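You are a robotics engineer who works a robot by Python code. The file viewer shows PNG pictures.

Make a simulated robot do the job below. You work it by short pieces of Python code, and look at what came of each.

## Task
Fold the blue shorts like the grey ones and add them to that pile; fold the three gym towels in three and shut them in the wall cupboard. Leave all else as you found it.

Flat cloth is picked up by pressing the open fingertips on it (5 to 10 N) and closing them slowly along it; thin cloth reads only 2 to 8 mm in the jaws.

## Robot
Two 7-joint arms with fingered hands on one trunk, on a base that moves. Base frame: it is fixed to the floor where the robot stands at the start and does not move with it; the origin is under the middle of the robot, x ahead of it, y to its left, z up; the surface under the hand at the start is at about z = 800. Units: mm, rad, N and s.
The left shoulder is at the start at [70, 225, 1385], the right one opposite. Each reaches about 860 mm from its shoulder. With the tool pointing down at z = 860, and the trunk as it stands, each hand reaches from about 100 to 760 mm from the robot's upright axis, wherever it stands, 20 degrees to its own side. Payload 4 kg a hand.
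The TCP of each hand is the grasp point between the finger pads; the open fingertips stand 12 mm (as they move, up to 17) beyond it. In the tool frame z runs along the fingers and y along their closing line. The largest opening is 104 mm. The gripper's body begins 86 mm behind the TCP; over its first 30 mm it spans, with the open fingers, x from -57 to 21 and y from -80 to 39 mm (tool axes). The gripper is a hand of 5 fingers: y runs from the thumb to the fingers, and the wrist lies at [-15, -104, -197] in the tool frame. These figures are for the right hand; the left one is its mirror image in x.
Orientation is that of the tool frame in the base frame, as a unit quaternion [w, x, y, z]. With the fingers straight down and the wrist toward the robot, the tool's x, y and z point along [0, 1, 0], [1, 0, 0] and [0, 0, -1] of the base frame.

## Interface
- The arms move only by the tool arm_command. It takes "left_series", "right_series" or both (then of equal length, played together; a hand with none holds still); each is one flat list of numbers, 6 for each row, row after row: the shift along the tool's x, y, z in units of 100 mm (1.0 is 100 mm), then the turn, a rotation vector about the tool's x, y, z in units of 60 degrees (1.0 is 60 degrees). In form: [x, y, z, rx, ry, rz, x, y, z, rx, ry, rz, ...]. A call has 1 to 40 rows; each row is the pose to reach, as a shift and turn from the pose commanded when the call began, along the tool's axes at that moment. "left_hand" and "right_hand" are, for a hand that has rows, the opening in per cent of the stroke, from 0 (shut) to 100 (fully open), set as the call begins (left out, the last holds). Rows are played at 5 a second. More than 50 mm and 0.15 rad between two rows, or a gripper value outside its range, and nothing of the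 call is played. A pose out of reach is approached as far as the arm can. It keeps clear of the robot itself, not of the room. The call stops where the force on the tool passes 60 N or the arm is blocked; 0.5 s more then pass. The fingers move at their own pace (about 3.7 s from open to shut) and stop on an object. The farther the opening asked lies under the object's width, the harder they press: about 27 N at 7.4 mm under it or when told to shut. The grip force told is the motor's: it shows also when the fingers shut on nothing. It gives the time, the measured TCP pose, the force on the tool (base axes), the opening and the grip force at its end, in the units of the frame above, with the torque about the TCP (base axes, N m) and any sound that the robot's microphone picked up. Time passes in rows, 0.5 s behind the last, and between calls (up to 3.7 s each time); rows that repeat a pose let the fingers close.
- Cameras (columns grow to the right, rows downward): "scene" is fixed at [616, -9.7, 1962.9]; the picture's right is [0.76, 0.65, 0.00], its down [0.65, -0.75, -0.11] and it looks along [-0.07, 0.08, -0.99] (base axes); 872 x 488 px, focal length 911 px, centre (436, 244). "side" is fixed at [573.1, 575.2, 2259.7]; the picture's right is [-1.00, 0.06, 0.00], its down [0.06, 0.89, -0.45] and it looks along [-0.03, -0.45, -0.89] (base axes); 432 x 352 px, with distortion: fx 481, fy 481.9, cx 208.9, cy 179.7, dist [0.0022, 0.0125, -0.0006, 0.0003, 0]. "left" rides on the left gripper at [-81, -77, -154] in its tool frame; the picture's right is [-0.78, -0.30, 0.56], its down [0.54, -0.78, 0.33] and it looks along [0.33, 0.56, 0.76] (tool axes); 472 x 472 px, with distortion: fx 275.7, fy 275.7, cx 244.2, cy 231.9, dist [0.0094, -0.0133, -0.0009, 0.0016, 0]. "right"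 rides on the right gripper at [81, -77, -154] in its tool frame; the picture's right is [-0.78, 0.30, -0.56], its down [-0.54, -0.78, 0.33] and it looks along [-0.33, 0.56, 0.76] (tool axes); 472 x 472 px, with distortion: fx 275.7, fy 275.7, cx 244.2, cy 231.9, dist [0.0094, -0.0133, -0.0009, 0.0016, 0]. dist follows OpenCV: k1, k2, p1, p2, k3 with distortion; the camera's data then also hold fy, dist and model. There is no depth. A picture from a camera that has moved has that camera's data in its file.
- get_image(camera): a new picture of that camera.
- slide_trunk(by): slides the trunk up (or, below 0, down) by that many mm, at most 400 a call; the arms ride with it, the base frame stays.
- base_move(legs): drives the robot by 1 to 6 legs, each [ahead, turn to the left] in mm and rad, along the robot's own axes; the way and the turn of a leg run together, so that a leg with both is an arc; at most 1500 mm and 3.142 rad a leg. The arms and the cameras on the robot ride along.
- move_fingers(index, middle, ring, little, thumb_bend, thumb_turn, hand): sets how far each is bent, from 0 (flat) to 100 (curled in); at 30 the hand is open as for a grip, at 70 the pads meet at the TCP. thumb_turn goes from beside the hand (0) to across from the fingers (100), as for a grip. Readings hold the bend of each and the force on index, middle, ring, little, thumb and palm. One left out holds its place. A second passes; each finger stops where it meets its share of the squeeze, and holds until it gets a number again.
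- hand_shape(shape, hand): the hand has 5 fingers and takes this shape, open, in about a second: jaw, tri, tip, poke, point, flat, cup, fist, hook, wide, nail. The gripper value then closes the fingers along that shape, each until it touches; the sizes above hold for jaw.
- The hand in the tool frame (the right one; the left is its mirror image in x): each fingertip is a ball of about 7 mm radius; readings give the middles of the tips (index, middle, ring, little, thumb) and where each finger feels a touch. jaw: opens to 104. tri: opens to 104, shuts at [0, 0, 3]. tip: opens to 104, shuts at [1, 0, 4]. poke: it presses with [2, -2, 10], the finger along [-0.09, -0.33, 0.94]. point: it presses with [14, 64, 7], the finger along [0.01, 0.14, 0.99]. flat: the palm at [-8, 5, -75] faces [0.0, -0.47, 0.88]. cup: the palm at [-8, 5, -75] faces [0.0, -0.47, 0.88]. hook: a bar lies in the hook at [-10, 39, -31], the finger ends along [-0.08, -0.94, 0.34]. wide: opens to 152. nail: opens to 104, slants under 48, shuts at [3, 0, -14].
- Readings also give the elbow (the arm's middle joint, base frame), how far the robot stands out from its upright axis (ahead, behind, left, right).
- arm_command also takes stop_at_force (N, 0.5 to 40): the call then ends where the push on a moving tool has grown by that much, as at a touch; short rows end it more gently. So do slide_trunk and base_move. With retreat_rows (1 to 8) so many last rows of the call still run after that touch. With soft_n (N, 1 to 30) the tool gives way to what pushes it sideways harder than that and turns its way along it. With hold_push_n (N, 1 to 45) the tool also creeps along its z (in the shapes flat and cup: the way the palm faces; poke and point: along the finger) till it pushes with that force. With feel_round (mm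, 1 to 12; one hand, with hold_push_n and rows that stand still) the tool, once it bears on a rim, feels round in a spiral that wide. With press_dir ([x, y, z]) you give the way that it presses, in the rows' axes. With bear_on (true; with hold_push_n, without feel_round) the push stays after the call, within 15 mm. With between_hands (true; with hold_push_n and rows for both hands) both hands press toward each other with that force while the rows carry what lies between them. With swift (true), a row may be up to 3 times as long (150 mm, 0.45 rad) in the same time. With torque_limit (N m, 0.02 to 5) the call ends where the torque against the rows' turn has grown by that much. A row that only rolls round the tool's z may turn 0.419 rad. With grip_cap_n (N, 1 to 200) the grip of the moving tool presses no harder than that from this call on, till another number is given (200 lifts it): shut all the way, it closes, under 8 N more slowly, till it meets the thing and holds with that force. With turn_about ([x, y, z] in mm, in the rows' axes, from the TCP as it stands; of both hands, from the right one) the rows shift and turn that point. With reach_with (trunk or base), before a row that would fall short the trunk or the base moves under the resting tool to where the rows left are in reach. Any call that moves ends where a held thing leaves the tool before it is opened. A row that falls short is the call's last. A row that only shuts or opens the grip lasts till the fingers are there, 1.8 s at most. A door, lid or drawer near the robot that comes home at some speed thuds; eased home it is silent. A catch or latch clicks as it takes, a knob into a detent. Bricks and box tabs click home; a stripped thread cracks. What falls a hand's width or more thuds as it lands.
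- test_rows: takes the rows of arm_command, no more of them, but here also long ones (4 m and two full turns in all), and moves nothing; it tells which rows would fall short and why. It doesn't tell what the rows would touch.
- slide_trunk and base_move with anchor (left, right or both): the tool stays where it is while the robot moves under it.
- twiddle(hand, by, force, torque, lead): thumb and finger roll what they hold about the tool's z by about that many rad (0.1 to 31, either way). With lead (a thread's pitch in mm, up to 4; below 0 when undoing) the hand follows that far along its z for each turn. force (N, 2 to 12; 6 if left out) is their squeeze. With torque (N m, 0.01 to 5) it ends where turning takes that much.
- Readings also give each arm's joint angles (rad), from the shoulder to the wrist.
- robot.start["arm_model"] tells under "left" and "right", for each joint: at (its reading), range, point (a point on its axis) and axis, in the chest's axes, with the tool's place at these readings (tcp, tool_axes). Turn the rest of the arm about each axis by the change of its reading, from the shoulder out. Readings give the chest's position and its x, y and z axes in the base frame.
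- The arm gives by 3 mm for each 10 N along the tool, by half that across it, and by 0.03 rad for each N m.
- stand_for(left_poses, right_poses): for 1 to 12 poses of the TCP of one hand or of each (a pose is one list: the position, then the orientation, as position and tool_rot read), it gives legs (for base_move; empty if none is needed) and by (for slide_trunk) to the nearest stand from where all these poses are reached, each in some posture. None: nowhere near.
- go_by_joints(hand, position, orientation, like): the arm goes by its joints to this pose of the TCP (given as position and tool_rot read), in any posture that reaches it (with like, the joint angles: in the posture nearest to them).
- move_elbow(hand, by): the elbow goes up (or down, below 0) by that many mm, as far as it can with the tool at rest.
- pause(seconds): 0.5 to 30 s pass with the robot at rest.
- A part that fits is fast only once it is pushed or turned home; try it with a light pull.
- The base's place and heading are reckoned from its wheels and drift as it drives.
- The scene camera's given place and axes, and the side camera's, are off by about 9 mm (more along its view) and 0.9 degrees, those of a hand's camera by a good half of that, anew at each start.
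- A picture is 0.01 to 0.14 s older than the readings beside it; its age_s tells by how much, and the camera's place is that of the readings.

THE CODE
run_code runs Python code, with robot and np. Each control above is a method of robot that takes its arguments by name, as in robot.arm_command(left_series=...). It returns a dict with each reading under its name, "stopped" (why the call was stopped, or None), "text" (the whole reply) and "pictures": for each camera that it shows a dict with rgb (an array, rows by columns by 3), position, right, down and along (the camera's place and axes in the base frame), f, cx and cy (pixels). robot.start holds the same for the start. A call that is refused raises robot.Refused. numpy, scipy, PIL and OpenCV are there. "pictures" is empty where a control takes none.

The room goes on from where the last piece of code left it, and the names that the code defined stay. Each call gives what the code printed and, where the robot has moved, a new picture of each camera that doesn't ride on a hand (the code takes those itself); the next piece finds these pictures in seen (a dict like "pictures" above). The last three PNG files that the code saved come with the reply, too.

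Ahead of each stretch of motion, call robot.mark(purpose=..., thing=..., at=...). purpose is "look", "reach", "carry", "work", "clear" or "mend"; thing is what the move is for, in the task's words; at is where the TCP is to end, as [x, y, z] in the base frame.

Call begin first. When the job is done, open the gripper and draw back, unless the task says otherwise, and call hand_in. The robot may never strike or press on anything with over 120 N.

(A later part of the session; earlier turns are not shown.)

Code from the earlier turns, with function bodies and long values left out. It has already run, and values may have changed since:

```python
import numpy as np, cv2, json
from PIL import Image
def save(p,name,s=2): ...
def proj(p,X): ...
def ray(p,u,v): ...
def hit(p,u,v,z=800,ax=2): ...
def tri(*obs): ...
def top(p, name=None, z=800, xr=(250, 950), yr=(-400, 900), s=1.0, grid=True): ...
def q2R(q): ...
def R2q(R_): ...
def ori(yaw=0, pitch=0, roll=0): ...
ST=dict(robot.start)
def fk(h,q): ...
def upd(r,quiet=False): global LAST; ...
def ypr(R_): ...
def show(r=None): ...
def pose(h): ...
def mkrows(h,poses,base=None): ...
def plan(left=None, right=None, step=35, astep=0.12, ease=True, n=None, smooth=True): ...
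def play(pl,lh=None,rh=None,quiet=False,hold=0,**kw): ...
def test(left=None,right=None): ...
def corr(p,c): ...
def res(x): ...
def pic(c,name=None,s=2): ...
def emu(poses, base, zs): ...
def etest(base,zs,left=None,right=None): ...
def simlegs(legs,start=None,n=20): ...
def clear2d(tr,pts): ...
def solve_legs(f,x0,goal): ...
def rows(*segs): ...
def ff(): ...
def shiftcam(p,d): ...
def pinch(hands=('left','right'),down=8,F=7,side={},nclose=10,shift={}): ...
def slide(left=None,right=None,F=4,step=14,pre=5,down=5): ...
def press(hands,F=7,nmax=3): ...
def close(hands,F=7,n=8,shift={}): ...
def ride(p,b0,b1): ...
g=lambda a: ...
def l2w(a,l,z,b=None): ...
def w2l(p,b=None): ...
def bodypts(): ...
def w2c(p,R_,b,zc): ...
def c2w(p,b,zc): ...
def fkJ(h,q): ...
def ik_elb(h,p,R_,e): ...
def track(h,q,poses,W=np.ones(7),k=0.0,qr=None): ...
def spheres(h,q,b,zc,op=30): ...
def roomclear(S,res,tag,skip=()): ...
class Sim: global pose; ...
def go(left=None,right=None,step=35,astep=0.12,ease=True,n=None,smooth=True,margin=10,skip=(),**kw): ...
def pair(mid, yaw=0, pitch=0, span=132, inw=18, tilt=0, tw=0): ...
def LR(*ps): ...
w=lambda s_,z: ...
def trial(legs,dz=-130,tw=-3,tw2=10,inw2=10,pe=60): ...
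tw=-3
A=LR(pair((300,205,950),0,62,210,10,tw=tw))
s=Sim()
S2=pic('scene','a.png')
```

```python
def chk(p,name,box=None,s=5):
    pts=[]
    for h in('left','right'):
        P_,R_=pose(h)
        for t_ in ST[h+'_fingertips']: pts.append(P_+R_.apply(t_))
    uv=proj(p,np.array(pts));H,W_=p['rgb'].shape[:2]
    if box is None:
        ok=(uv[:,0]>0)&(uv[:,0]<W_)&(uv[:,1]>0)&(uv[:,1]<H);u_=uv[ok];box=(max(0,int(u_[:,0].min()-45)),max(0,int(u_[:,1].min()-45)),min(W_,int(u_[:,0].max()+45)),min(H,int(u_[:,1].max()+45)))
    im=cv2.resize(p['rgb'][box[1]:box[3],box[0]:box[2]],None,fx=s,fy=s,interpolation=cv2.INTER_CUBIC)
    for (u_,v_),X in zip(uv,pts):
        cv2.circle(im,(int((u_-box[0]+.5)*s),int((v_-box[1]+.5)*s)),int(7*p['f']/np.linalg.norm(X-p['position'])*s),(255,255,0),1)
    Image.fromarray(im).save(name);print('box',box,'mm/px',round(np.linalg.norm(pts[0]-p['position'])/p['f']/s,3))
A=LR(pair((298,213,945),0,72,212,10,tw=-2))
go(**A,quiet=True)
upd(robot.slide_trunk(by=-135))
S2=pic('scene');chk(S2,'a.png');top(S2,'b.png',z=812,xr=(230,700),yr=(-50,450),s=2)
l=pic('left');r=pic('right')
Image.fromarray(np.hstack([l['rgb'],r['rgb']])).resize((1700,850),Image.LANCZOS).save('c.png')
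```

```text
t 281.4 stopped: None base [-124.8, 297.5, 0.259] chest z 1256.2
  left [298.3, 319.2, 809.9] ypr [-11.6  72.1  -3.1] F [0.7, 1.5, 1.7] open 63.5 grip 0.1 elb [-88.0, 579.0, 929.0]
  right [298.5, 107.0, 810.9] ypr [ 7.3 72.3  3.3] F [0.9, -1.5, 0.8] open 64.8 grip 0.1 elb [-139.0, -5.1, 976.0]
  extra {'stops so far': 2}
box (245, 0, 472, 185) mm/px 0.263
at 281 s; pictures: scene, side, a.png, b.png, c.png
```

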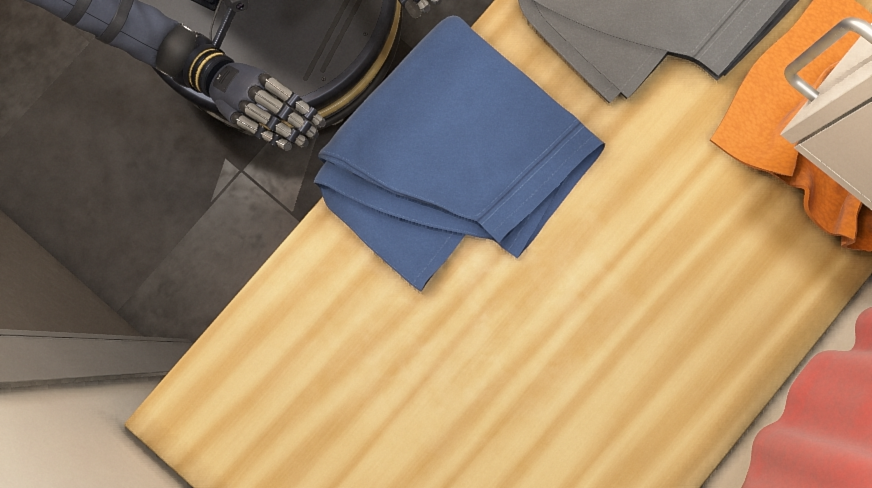

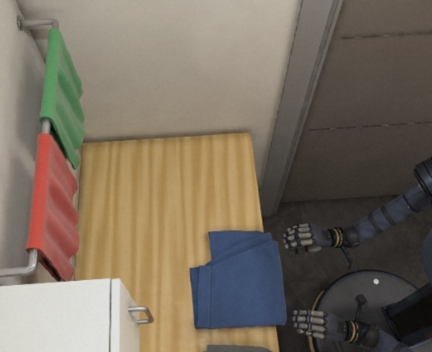

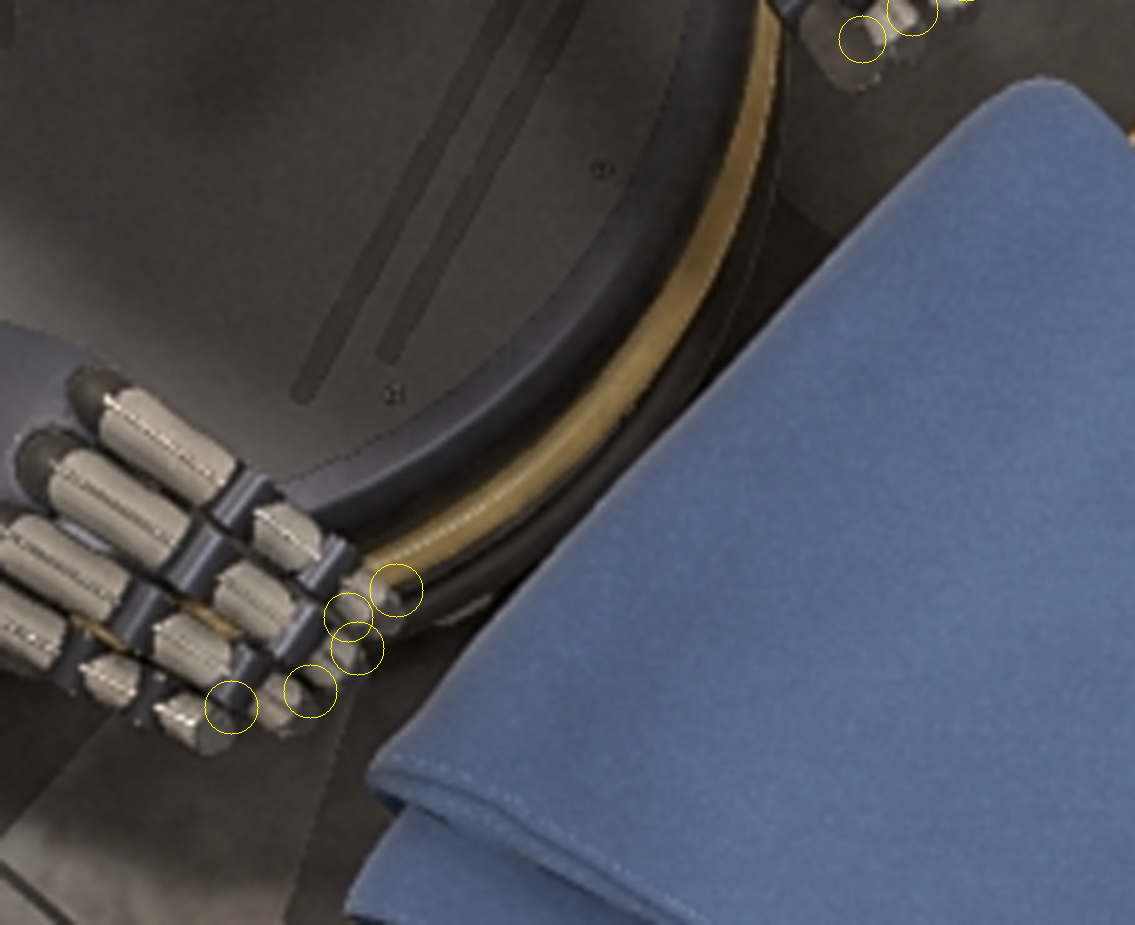

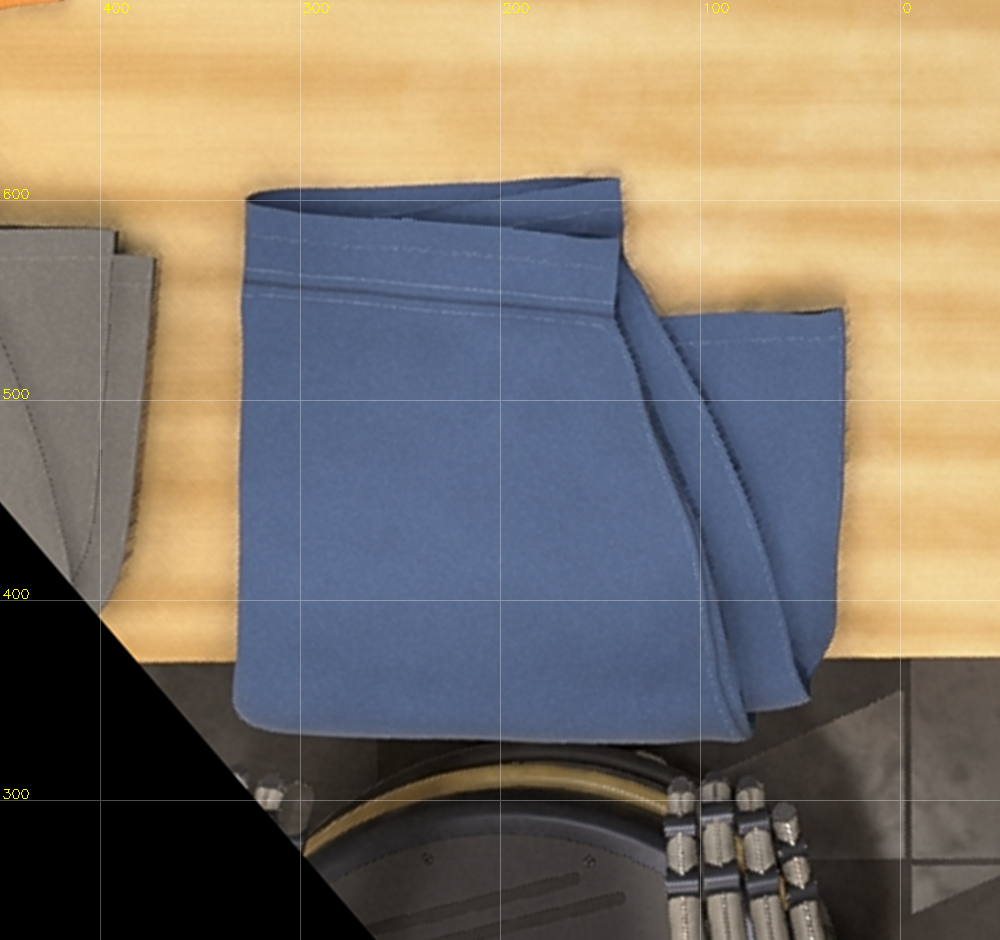

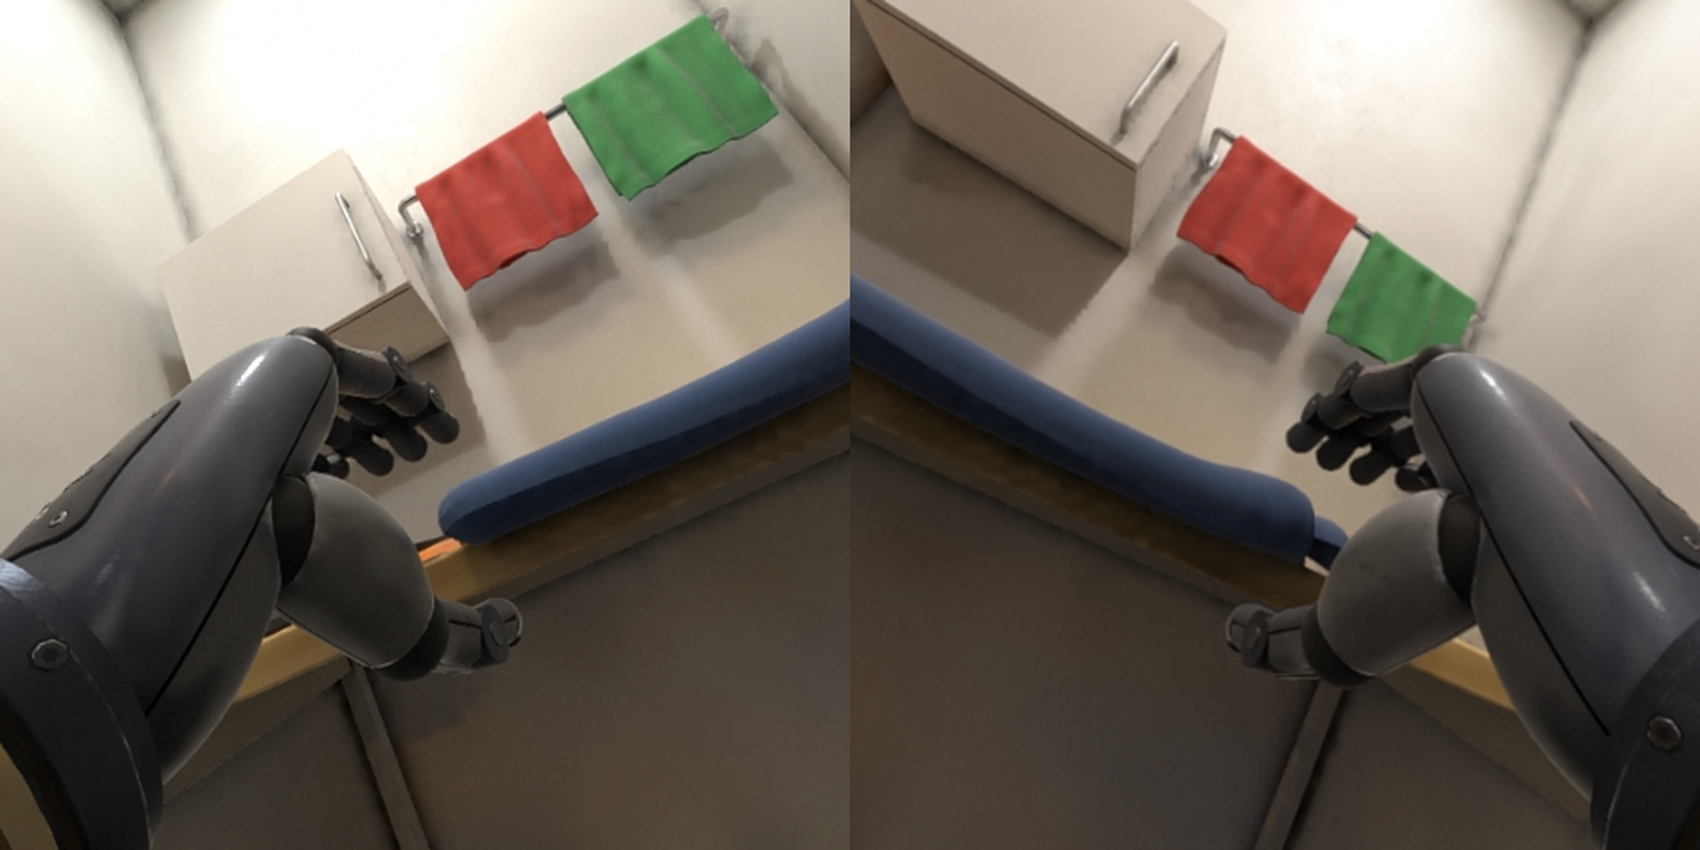

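```python
OFF=np.array([1.,8,0])  # reading = true + OFF
A=LR(pair(np.array([357,204,809])+OFF,0,76,208,10,tw=-1))
robot.mark(purpose='reach',thing='blue shorts',at=A['left'][-1][0].tolist())
go(**A,step=20,quiet=True,skip={('table','thumb'),('table','fing')})
upd(robot.arm_command(left_series=[0.]*6*9,right_series=[0.]*6*9,left_hand=0,right_hand=0))
print(ST['left_finger forces'],ST['right_finger forces'])
l=pic('left');r=pic('right')
Image.fromarray(np.hstack([l['rgb'],r['rgb']])).resize((1700,850),Image.LANCZOS).save('c.png')
s=Sim();tw=0;tw2=12
s.go(**LR(pair((400,215,900),0,72,208,10,tw=tw),pair((500,250,1040),0,62,208,10,tw=2),pair((570,330,1115),0,58,208,10,tw=5)),tag='d').rep(50)
s.go(**LR(pair((650,564,1105),0,58,208,10,tw=tw2)),tag='e').rep(50)
s.go(**LR(pair((530,564,960),0,60,208,10,tw=tw2),pair((410,564,850),0,62,208,10,tw=tw2),pair((350,564,850),0,62,208,10,tw=tw2)),tag='f').rep(50)
```

```text
t 287.6 stopped: None base [-124.8, 297.5, 0.259] chest z 1256.2
  left [356.4, 316.3, 811.2] ypr [-10.4  76.4  -2.5] F [-2.4, 3.5, 7.5] open 0.0 grip 27.0 elb [-32.0, 546.0, 936.0]
  right [357.6, 108.5, 811.8] ypr [ 9.1 76.5  2.1] F [1.5, 0.1, 6.8] open 0.0 grip 26.8 elb [-84.0, -2.0, 954.0]
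  extra {'left_mean force': [-0.43, 3.29, 5.48], 'left_touch': [None, None, None, None, [4.9, -15.2, 10.3]], 'right_mean force': [0.86, 0.39, 3.98], "left joints allow a turn about the tool's z of": [2.443, -0.524], "right joints allow a turn about the tool's z of": [1.222, -5.236], 'stops so far': 2}
[0.1, 0.0, 0.0, 0.1, 2.9, 0.1] [0.0, 0.1, 0.0, 0.1, 0.1, 0.1]
  clear {'self': (46, 'd3', 'cam/cam')} elb {'l': [92.0, 587.0, 1004.0], 'r': [102.0, 171.0, 951.0]} q6 [-0.55, -0.64] warn [] [] 0
  clear {'Lwall': (16, 'le8', 'fing'), 'handle': (37, 're8', 'fing'), 'self': (47, 'e0', 'cam/cam')} elb {'l': [120.0, 675.0, 1072.0], 'r': [166.0, 272.0, 1030.0]} q6 [-0.16, -0.26] warn ['re5:err0 j2', 're6:err6 j2'] ['re8:err24 j2'] 4
  clear {'Lwall': (16, 'lf0', 'fing'), 'table': (28, 'rf10', 'thumb')} elb {'l': [-156.0, 571.0, 931.0], 'r': [-97.0, 210.0, 961.0]} q6 [0.45, 0.51] warn ['rf0:err21 j2', 'rf1:err18 j2'] ['rf13:err4 j2'] 14
at 288 s; pictures: scene, side, c.png
```

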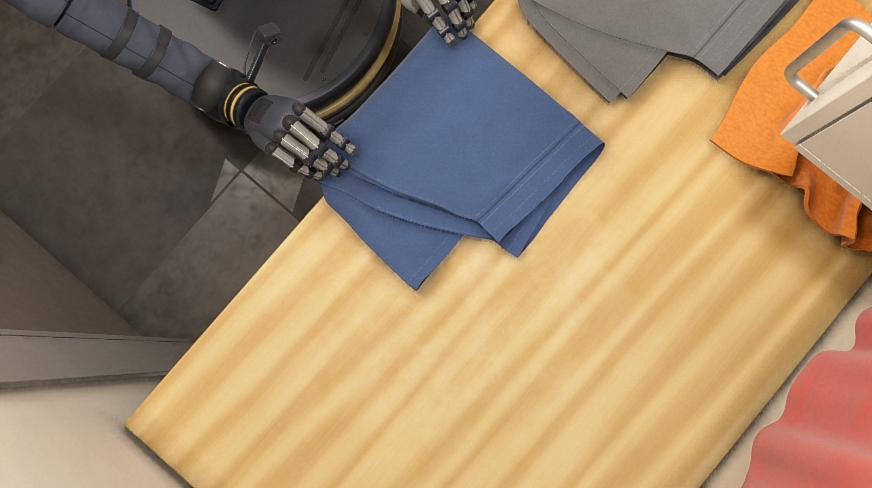

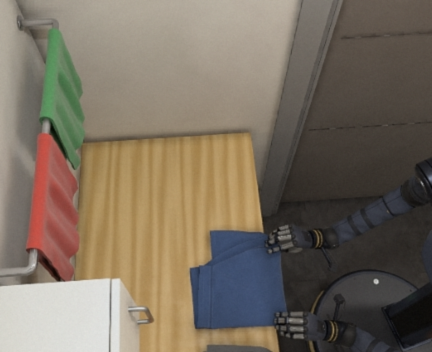

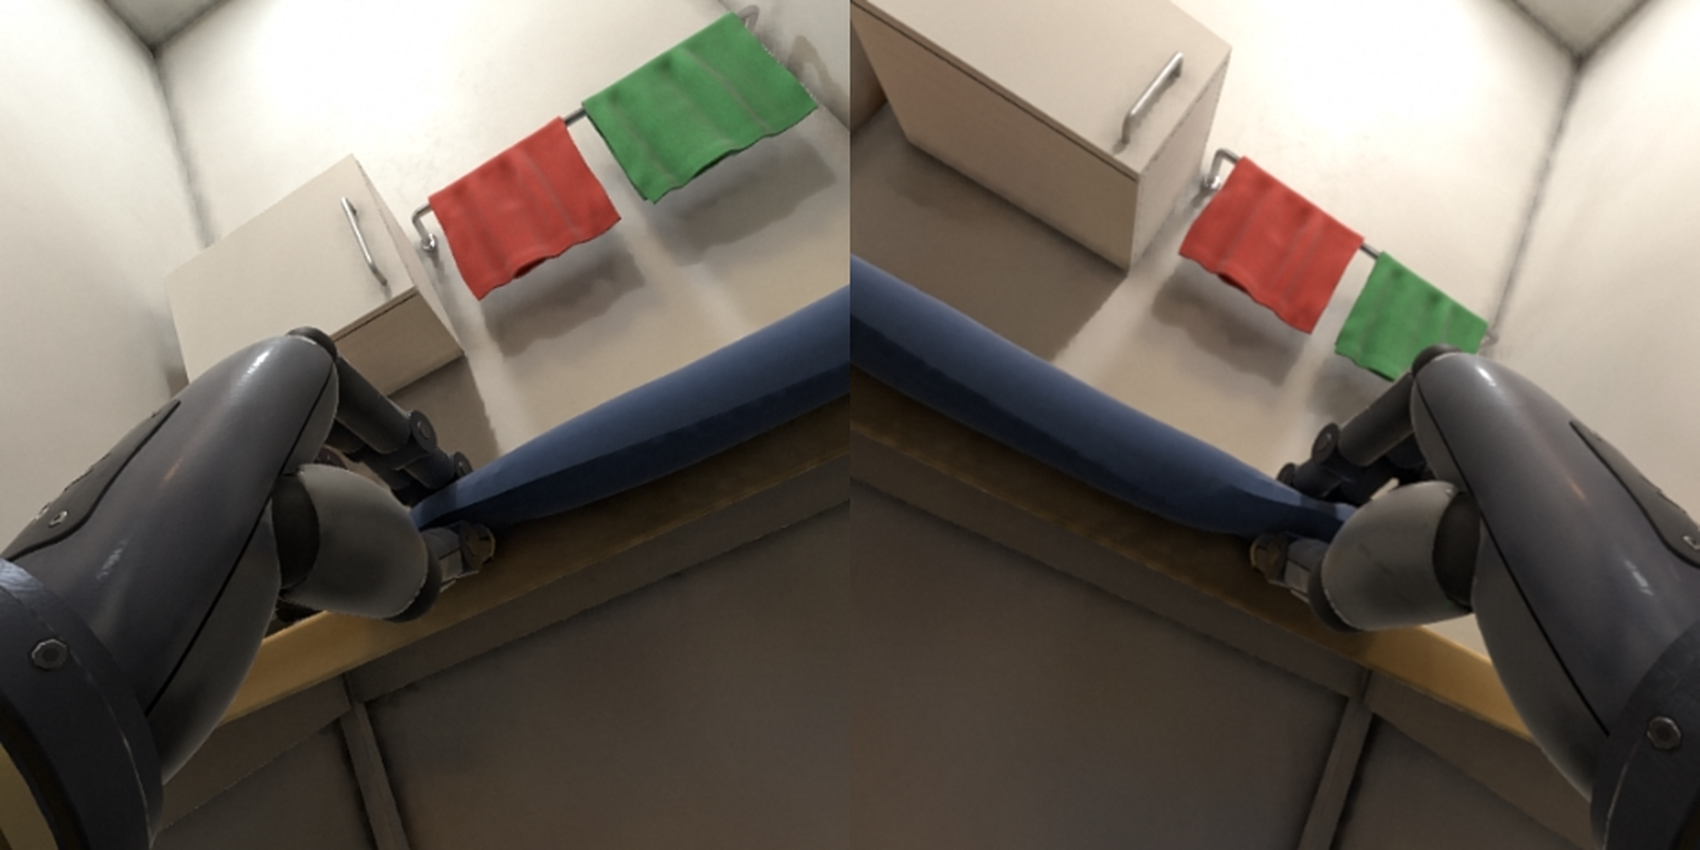

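```python
A=LR(pair((356,212,840),0,76,208,10,tw=-1),pair((400,212,940),0,70,208,10),pair((480,214,1040),0,62,208,10,tw=2),pair((550,225,1115),0,58,208,10,tw=4))
robot.mark(purpose='carry',thing='blue shorts',at=A['left'][-1][0].tolist())
go(**A,step=26,skip={('table','thumb'),('table','fing')})
S2=pic('scene','a.png');D2=pic('side','b.png',3)
def trial(er,el,legs,tw2,pe=58,dz=0):
    print('==',er,el,legs,tw2,pe,dz);s=Sim()
    if er: s.elbow('right',er)
    if el: s.elbow('left',el)
    if dz: s.trunk(dz)
    if legs: s.base(legs)
    s.rep(50)
    s.go(**LR(pair((650,564,1105),0,pe,208,10,tw=tw2)),tag='e').rep(50)
    s.go(**LR(pair((530,564,960),0,pe,208,10,tw=tw2),pair((410,564,850),0,pe,208,10,tw=tw2),pair((350,564,850),0,pe,208,10,tw=tw2)),tag='f').rep(50)
trial(0,0,None,12);trial(50,0,None,12);trial(50,-100,None,15);trial(0,0,[[0,0.15]],18)
```

```text
t 291.5 stopped: None base [-124.8, 297.5, 0.259] chest z 1256.0
  left [552.6, 326.9, 1112.8] ypr [-4.9 58.6 -5.1] F [-0.4, 2.3, 2.1] open 0.0 grip 12.3 elb [124.0, 571.0, 1027.0]
  right [552.8, 119.1, 1109.6] ypr [12.2 58.1  5.5] F [1.1, -1.0, -0.1] open 0.0 grip 27.4 elb [87.0, 38.0, 943.0]
  extra {"left joints allow a turn about the tool's z of": [2.793, -0.349], "right joints allow a turn about the tool's z of": [0.349, -0.698], 'stops so far': 2}
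== 0 0 None 12 58 0
  clear {} elb {'l': [121.0, 568.0, 1027.0], 'r': [85.0, 35.0, 943.0]} q6 [-0.78, -0.6] warn [] [] 0
  clear {'Lwall': (3, 'le11', 'upper'), 'handle': (44, 're10', 'fing'), 'self': (47, 'e1', 'cam/cam')} elb {'l': [119.0, 693.0, 1086.0], 'r': [165.0, 273.0, 1029.0]} q6 [-0.19, -0.26] warn ['re10:err0 j2', 're11:err1 j2'] ['re11:err1 j2'] 2
  clear {'Lwall': (3, 'lf0', 'upper'), 'table': (25, 'rf10', 'thumb')} elb {'l': [-150.0, 544.0, 928.0], 'r': [-104.0, 208.0, 962.0]} q6 [0.43, 0.41] warn ['rf0:err3 j2', 'rf1:err5 j2'] ['rf13:err14 j2'] 14
== 50 0 None 12 58 0
  clear {'self': (45, 'E', 'cam/cam')} elb {'l': [121.0, 568.0, 1027.0], 'r': [92.0, -82.0, 994.0]} q6 [-0.78, -0.51] warn [] [] 0
  clear {'Lwall': (3, 'le11', 'upper'), 'handle': (44, 're10', 'fing'), 'self': (47, 'e1', 'cam/cam')} elb {'l': [119.0, 693.0, 1086.0], 'r': [204.0, 202.0, 1017.0]} q6 [-0.19, -0.39] warn [] [] 0
  clear {'Lwall': (3, 'lf0', 'upper'), 'table': (3, 'rf10', 'thumb')} elb {'l': [-150.0, 544.0, 928.0], 'r': [-108.0, 205.0, 963.0]} q6 [0.43, 0.42] warn ['rf5:err1 j2', 'rf6:err45 j2'] ['rf13:err39 j2'] 9
== 50 -100 None 15 58 0
  clear {'self': (45, 'E', 'cam/cam')} elb {'l': [71.0, 464.0, 991.0], 'r': [92.0, -82.0, 994.0]} q6 [-0.5, -0.51] warn [] [] 0
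  clear {'Lwall': (18, 'le11', 'fing'), 'handle': (42, 're10', 'fing'), 'self': (47, 'e1', 'cam/cam')} elb {'l': [122.0, 648.0, 1057.0], 'r': [213.0, 186.0, 1018.0]} q6 [-0.2, -0.37] warn [] [] 0
  clear {'Lwall': (18, 'lf13', 'fing'), 'table': (9, 'rf10', 'thumb')} elb {'l': [-165.0, 577.0, 932.0], 'r': [-107.0, 205.0, 962.0]} q6 [0.29, 0.4] warn ['rf6:err0 j2', 'rf7:err24 j2'] ['rf13:err32 j2'] 8
== 0 0 [[0, 0.15]] 18 58 0
  clear {'self': (47, 'B10', 'cam/cam')} elb {'l': [78.0, 602.0, 1027.0], 'r': [122.0, 69.0, 943.0]} q6 [-0.78, -0.6] warn [] [] 0
  clear {'Lwall': (19, 'le8', 'fing'), 'handle': (40, 're7', 'fing'), 'self': (47, 'e1', 'cam/cam')} elb {'l': [118.0, 643.0, 1097.0], 'r': [192.0, 241.0, 996.0]} q6 [-0.19, -0.38] warn [] [] 0
  clear {'Lwall': (19, 'lf0', 'fing'), 'table': (31, 'rf10', 'thumb')} elb {'l': [-111.0, 462.0, 935.0], 'r': [-89.0, 181.0, 954.0]} q6 [0.56, 0.35] warn [] [] 0
at 293 s; pictures: scene, side, a.png, b.png
```

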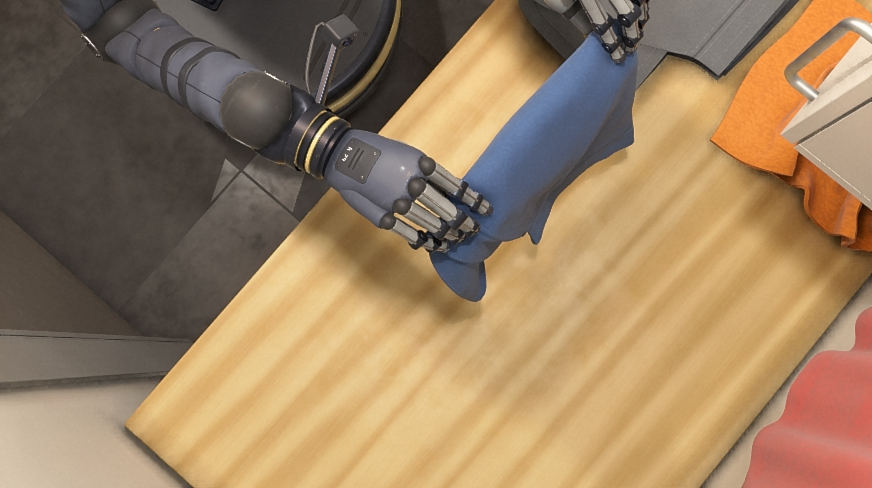

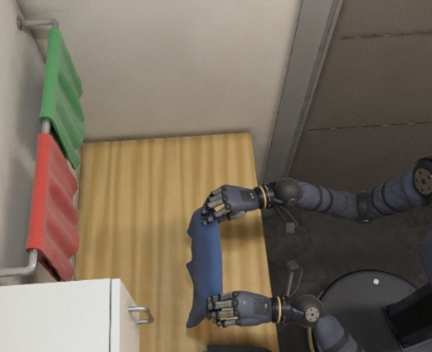

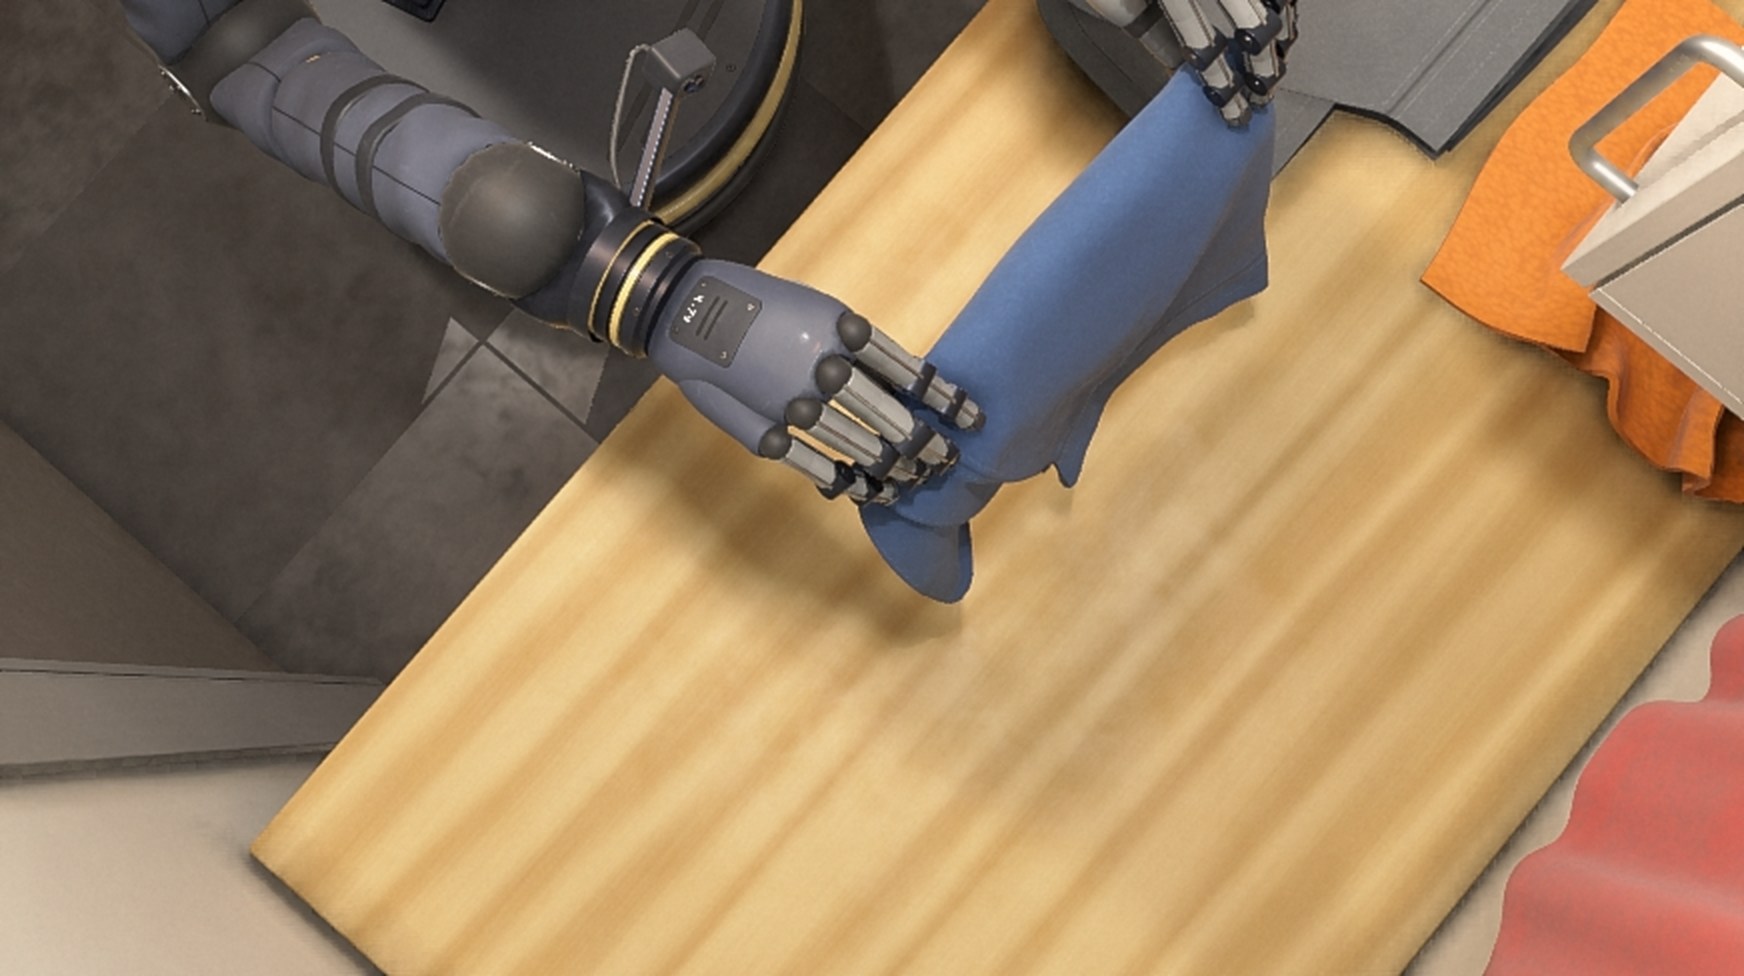

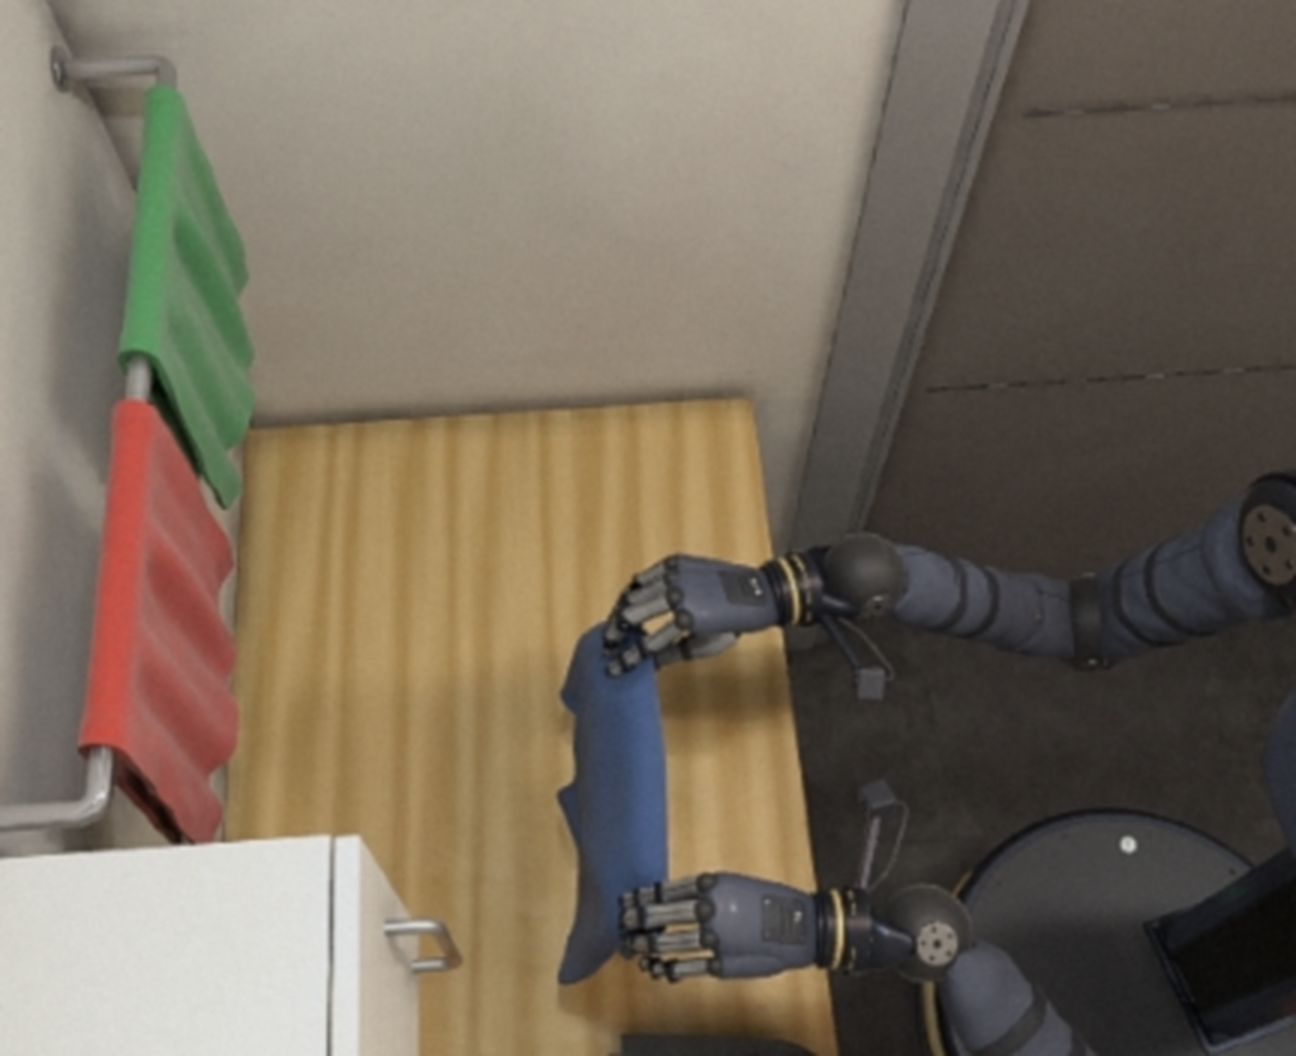

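```python
print(tri((S2,633.5,143.5),(D2,187.5,327.5)),tri((S2,535,243.5),(D2,186.5,265.5)))
l=pic('left');r=pic('right')
Image.fromarray(np.hstack([l['rgb'],r['rgb']])).resize((1700,850),Image.LANCZOS).save('c.png')
print(ST['left_fingertips'],ST['right_fingertips'],ST['left_finger forces'],ST['left_bend'],ST['right_bend'])
```

```text
(array([625.5, 332. , 872.5]), [3.2, 3.2]) (array([616.6, 158. , 885.4]), [0.0, 0.0])
[[-4.1, 3.8, 4.8], [10.9, 4.2, 6.1], [27.9, -0.1, 0.5], [44.0, 2.0, -12.7], [1.1, -13.7, 4.0]] [[5.3, 7.1, 5.0], [-14.5, 3.8, 4.5], [-27.2, -1.7, 0.1], [-42.8, 0.5, -11.8], [-0.2, -12.6, 4.3]] [0.0, 0.0, 0.0, 0.0, 0.1, 0.1] [69.0, 70.0, 72.0, 72.0, 68.0, 100.0] [66.0, 70.0, 72.0, 72.0, 68.0, 100.0]
at 294 s; pictures: c.png
```

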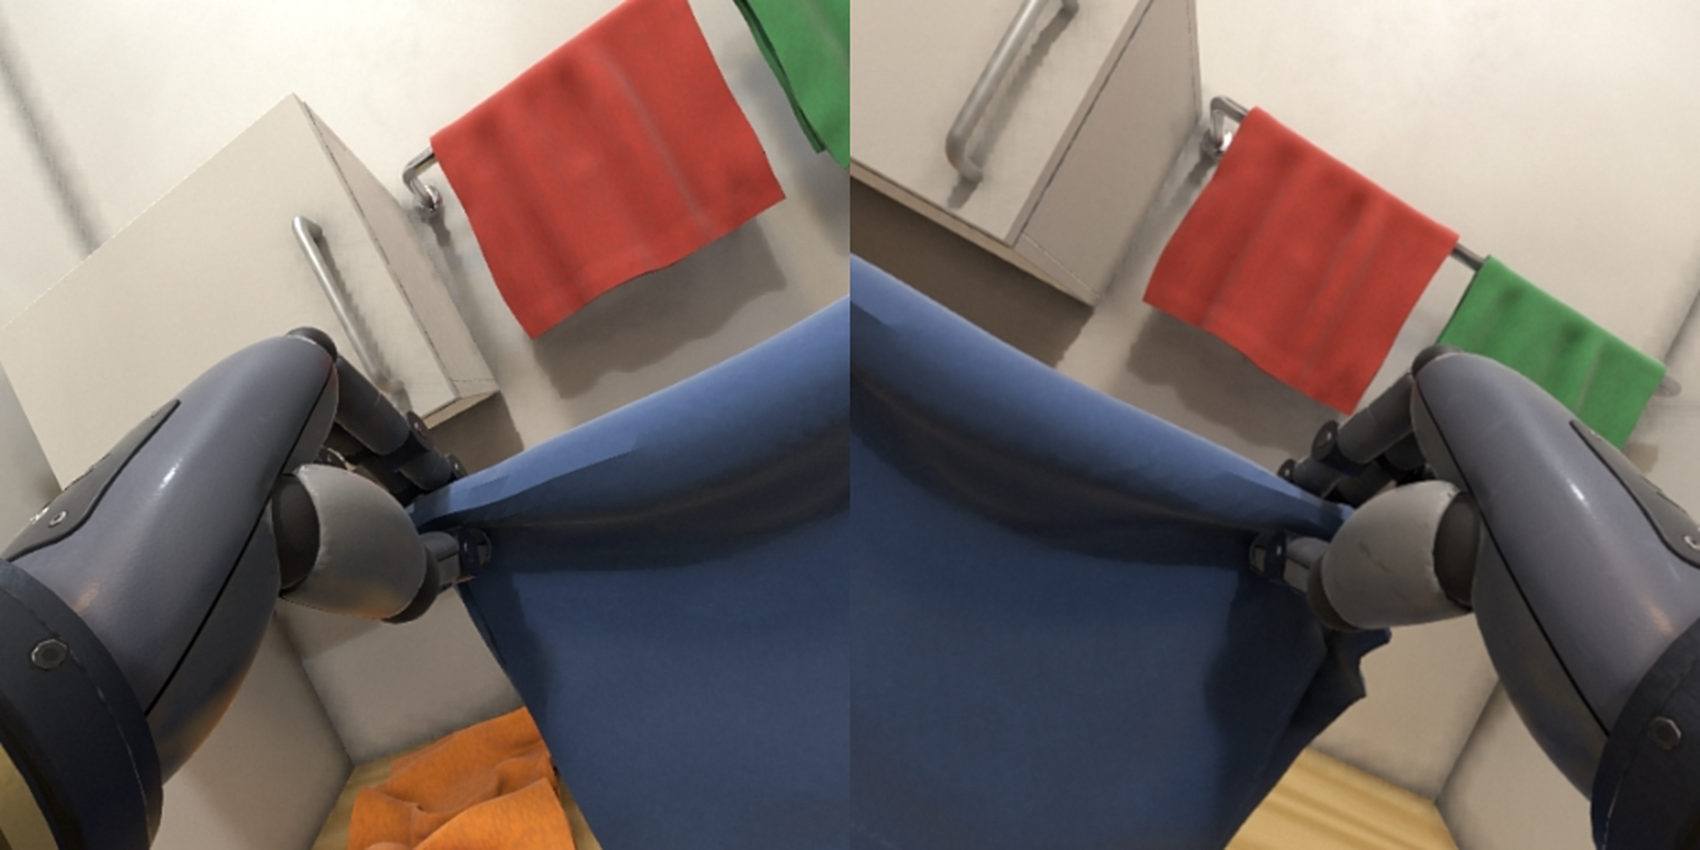

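```python
robot.mark(purpose='carry',thing='blue shorts',at=[622,670,1100])
upd(robot.base_move(legs=[[0,0.17]],stop_at_force=20))
A=LR(pair(np.array([622,558,1100])+OFF,0,58,208,10,tw=17))
s=Sim();s.go(**A).rep(50);test(**A)
go(**A,step=20)
S2=pic('scene');chk(S2,'a.png');
l=pic('left');r=pic('right')
Image.fromarray(np.hstack([l['rgb'],r['rgb']])).resize((1700,850),Image.LANCZOS).save('c.png')
```

```text
t 295.8 stopped: None base [-122.1, 302.2, 0.428] chest z 1256.0
  left [537.8, 443.1, 1111.9] ypr [ 5.1 58.3 -5.4] F [-0.7, 2.3, 1.3] open 0.0 grip 12.3 elb [73.0, 609.0, 1027.0]
  right [573.8, 238.4, 1110.1] ypr [22.1 58.2  5.4] F [1.8, -0.7, -0.1] open 0.0 grip 26.4 elb [128.0, 78.0, 943.0]
  extra {'stops so far': 2}
  clear {'Lwall': (17, 'l7', 'fing'), 'self': (47, '1', 'cam/cam')} elb {'l': [92.0, 673.0, 1080.0], 'r': [165.0, 254.0, 980.0]} q6 [-0.27, -0.42] warn [] [] 0
every row is in reach
t 300.1 stopped: None base [-122.1, 302.2, 0.426] chest z 1255.6
  left [622.9, 669.7, 1100.9] ypr [ 8.3 58.2 -5.3] F [-1.3, 2.6, 1.6] open 0.0 grip 12.0 elb [92.0, 674.0, 1082.0]
  right [622.8, 462.0, 1100.3] ypr [25.2 58.6  5.4] F [0.8, 1.4, -0.4] open 0.0 grip 27.1 elb [227.0, 150.0, 989.0]
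  extra {"left joints allow a turn about the tool's z of": [1.396, -1.222], "right joints allow a turn about the tool's z of": [0.349, -5.585], 'stops so far': 2}
box (697, 0, 808, 71) mm/px 0.24
at 301 s; pictures: scene, side, a.png, c.png
```

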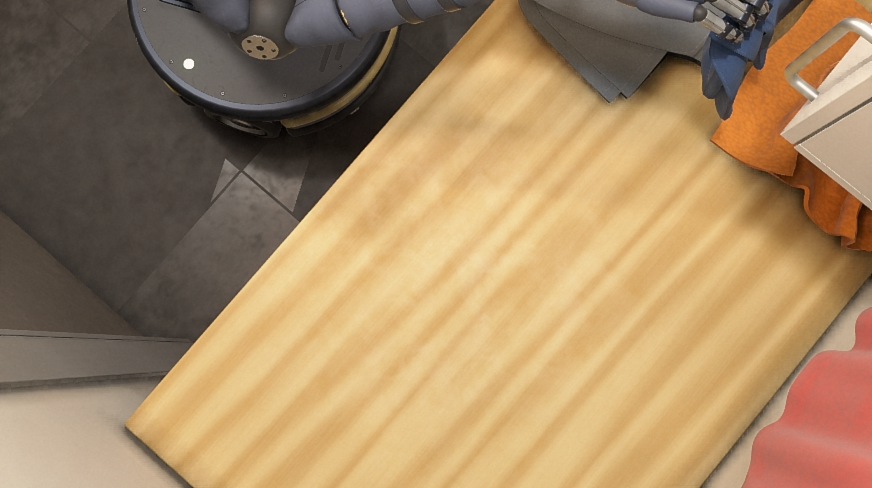

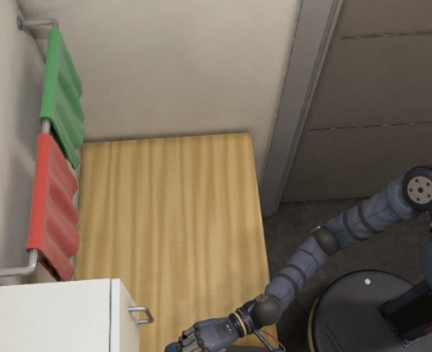

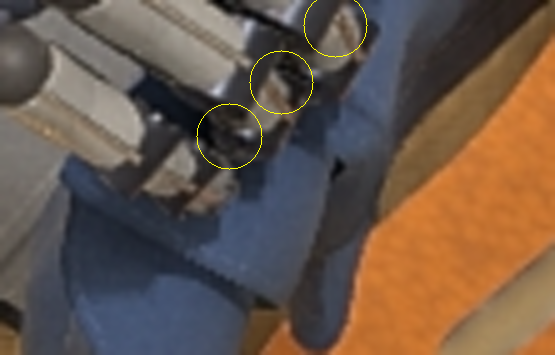

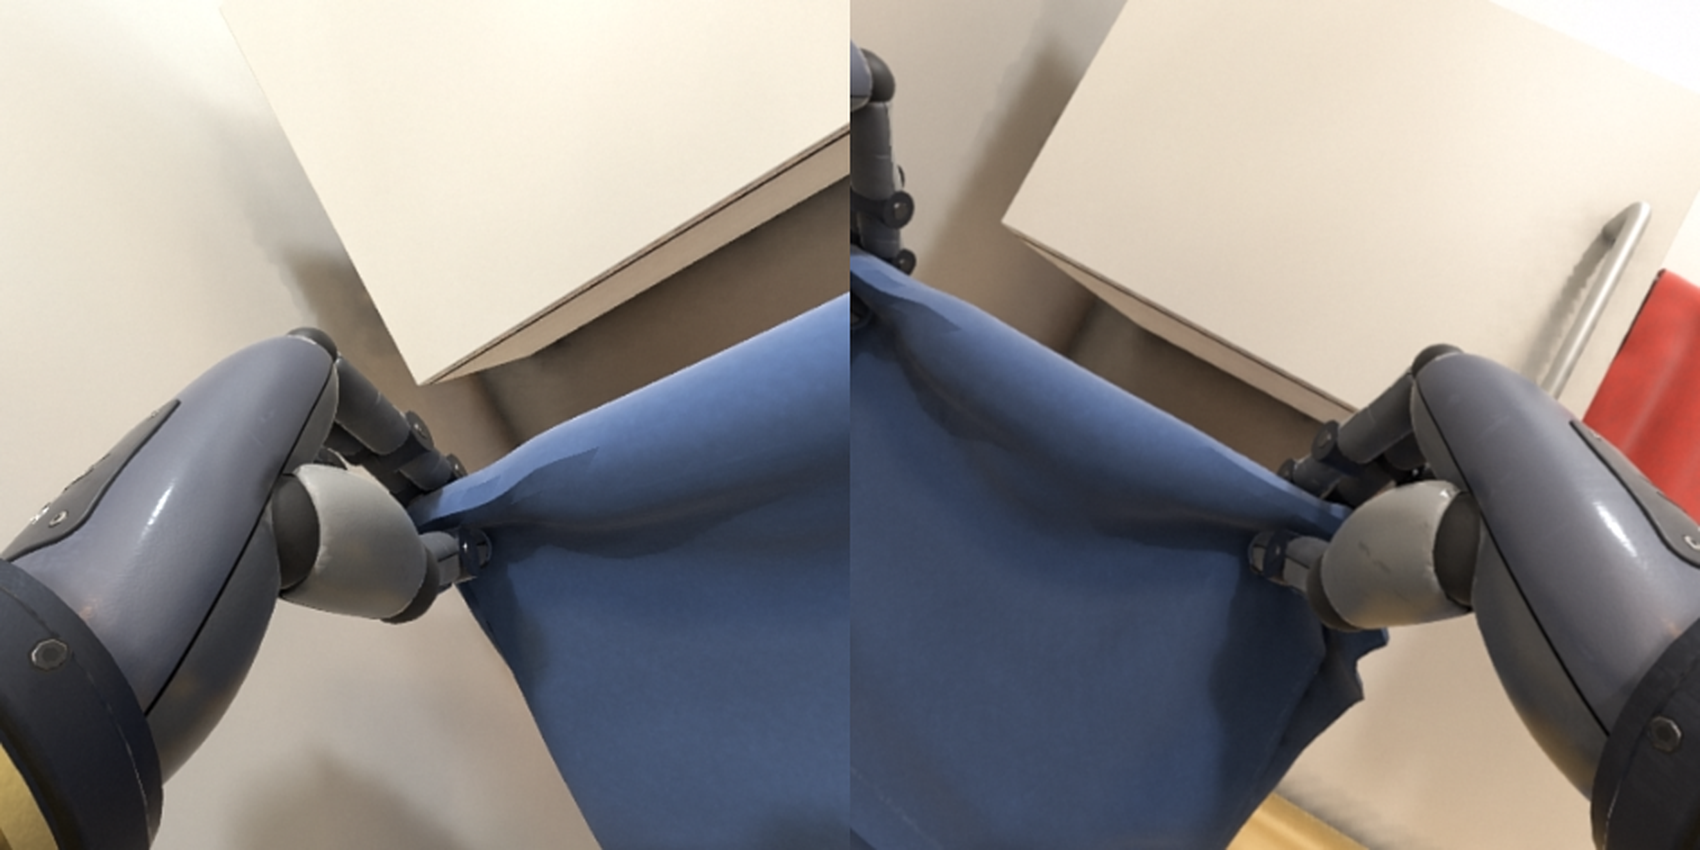

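```python
OFF=np.array([-2.,15,0])
def laypath(tw,pe,zf=851):
    y=557
    return LR(*[pair(np.array([x,y,z])+OFF,0,p_,208,10,tw=t_) for x,z,p_,t_ in((600,1062,58,16),(535,1008,58,14),(475,942,pe,tw),(436,886,pe,tw),(417,zf,pe,tw))])
for tw,pe in((14,58),(10,58),(10,50)):
    A=laypath(tw,pe);s=Sim();s.go(**A).rep(50);s.go(**LR(pair(np.array([350,557,860])+OFF,0,pe,208,10,tw=tw))).rep(50);test(**A)
print(hit(S2,725,118,930),hit(S2,762,68,870))
```

```text
clear {'Lwall': (9, 'l3', 'fing'), 'table': (14, 'r10', 'thumb')} elb {'l': [-80.0, 537.0, 933.0], 'r': [-45.0, 229.0, 952.0]} q6 [0.44, 0.39] warn ['r6:err11 j2', 'r7:err61 j2'] ['r10:err50 j2'] 5
  clear {'Lwall': (9, 'l0', 'fing'), 'table': (28, 'r0', 'thumb')} elb {'l': [-149.0, 534.0, 925.0], 'r': [-104.0, 205.0, 966.0]} q6 [0.41, 0.39] warn ['r0:err43 j2', 'r1:err38 j2'] ['r2:err33 j2'] 3
every row is in reach
  clear {'Lwall': (7, 'l6', 'fing'), 'table': (35, 'r10', 'thumb'), 'self': (49, '7', 'cam/cam')} elb {'l': [-86.0, 565.0, 933.0], 'r': [19.0, 144.0, 926.0]} q6 [0.45, -0.62] warn [] [] 0
  clear {'Lwall': (7, 'l0', 'palm'), 'self': (49, '0', 'cam/cam')} elb {'l': [-156.0, 564.0, 926.0], 'r': [-31.0, 130.0, 932.0]} q6 [0.42, -0.68] warn [] [] 0
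every row is in reach
  clear {'Lwall': (-26, 'l6', 'upper'), 'table': (44, 'r10', 'thumb'), 'self': (49, '6', 'cam/cam')} elb {'l': [-106.0, 630.0, 942.0], 'r': [-19.0, 180.0, 934.0]} q6 [0.14, -0.39] warn [] [] 0
  clear {'Lwall': (6, 'l0', 'palm'), 'self': (49, '0', 'cam/cam')} elb {'l': [-176.0, 643.0, 944.0], 'r': [-70.0, 162.0, 944.0]} q6 [0.09, -0.46] warn [] [] 0
every row is in reach
[689.  406.3 930. ] [688.5 509.5 870. ]
at 301 s; pictures: scene, side
```

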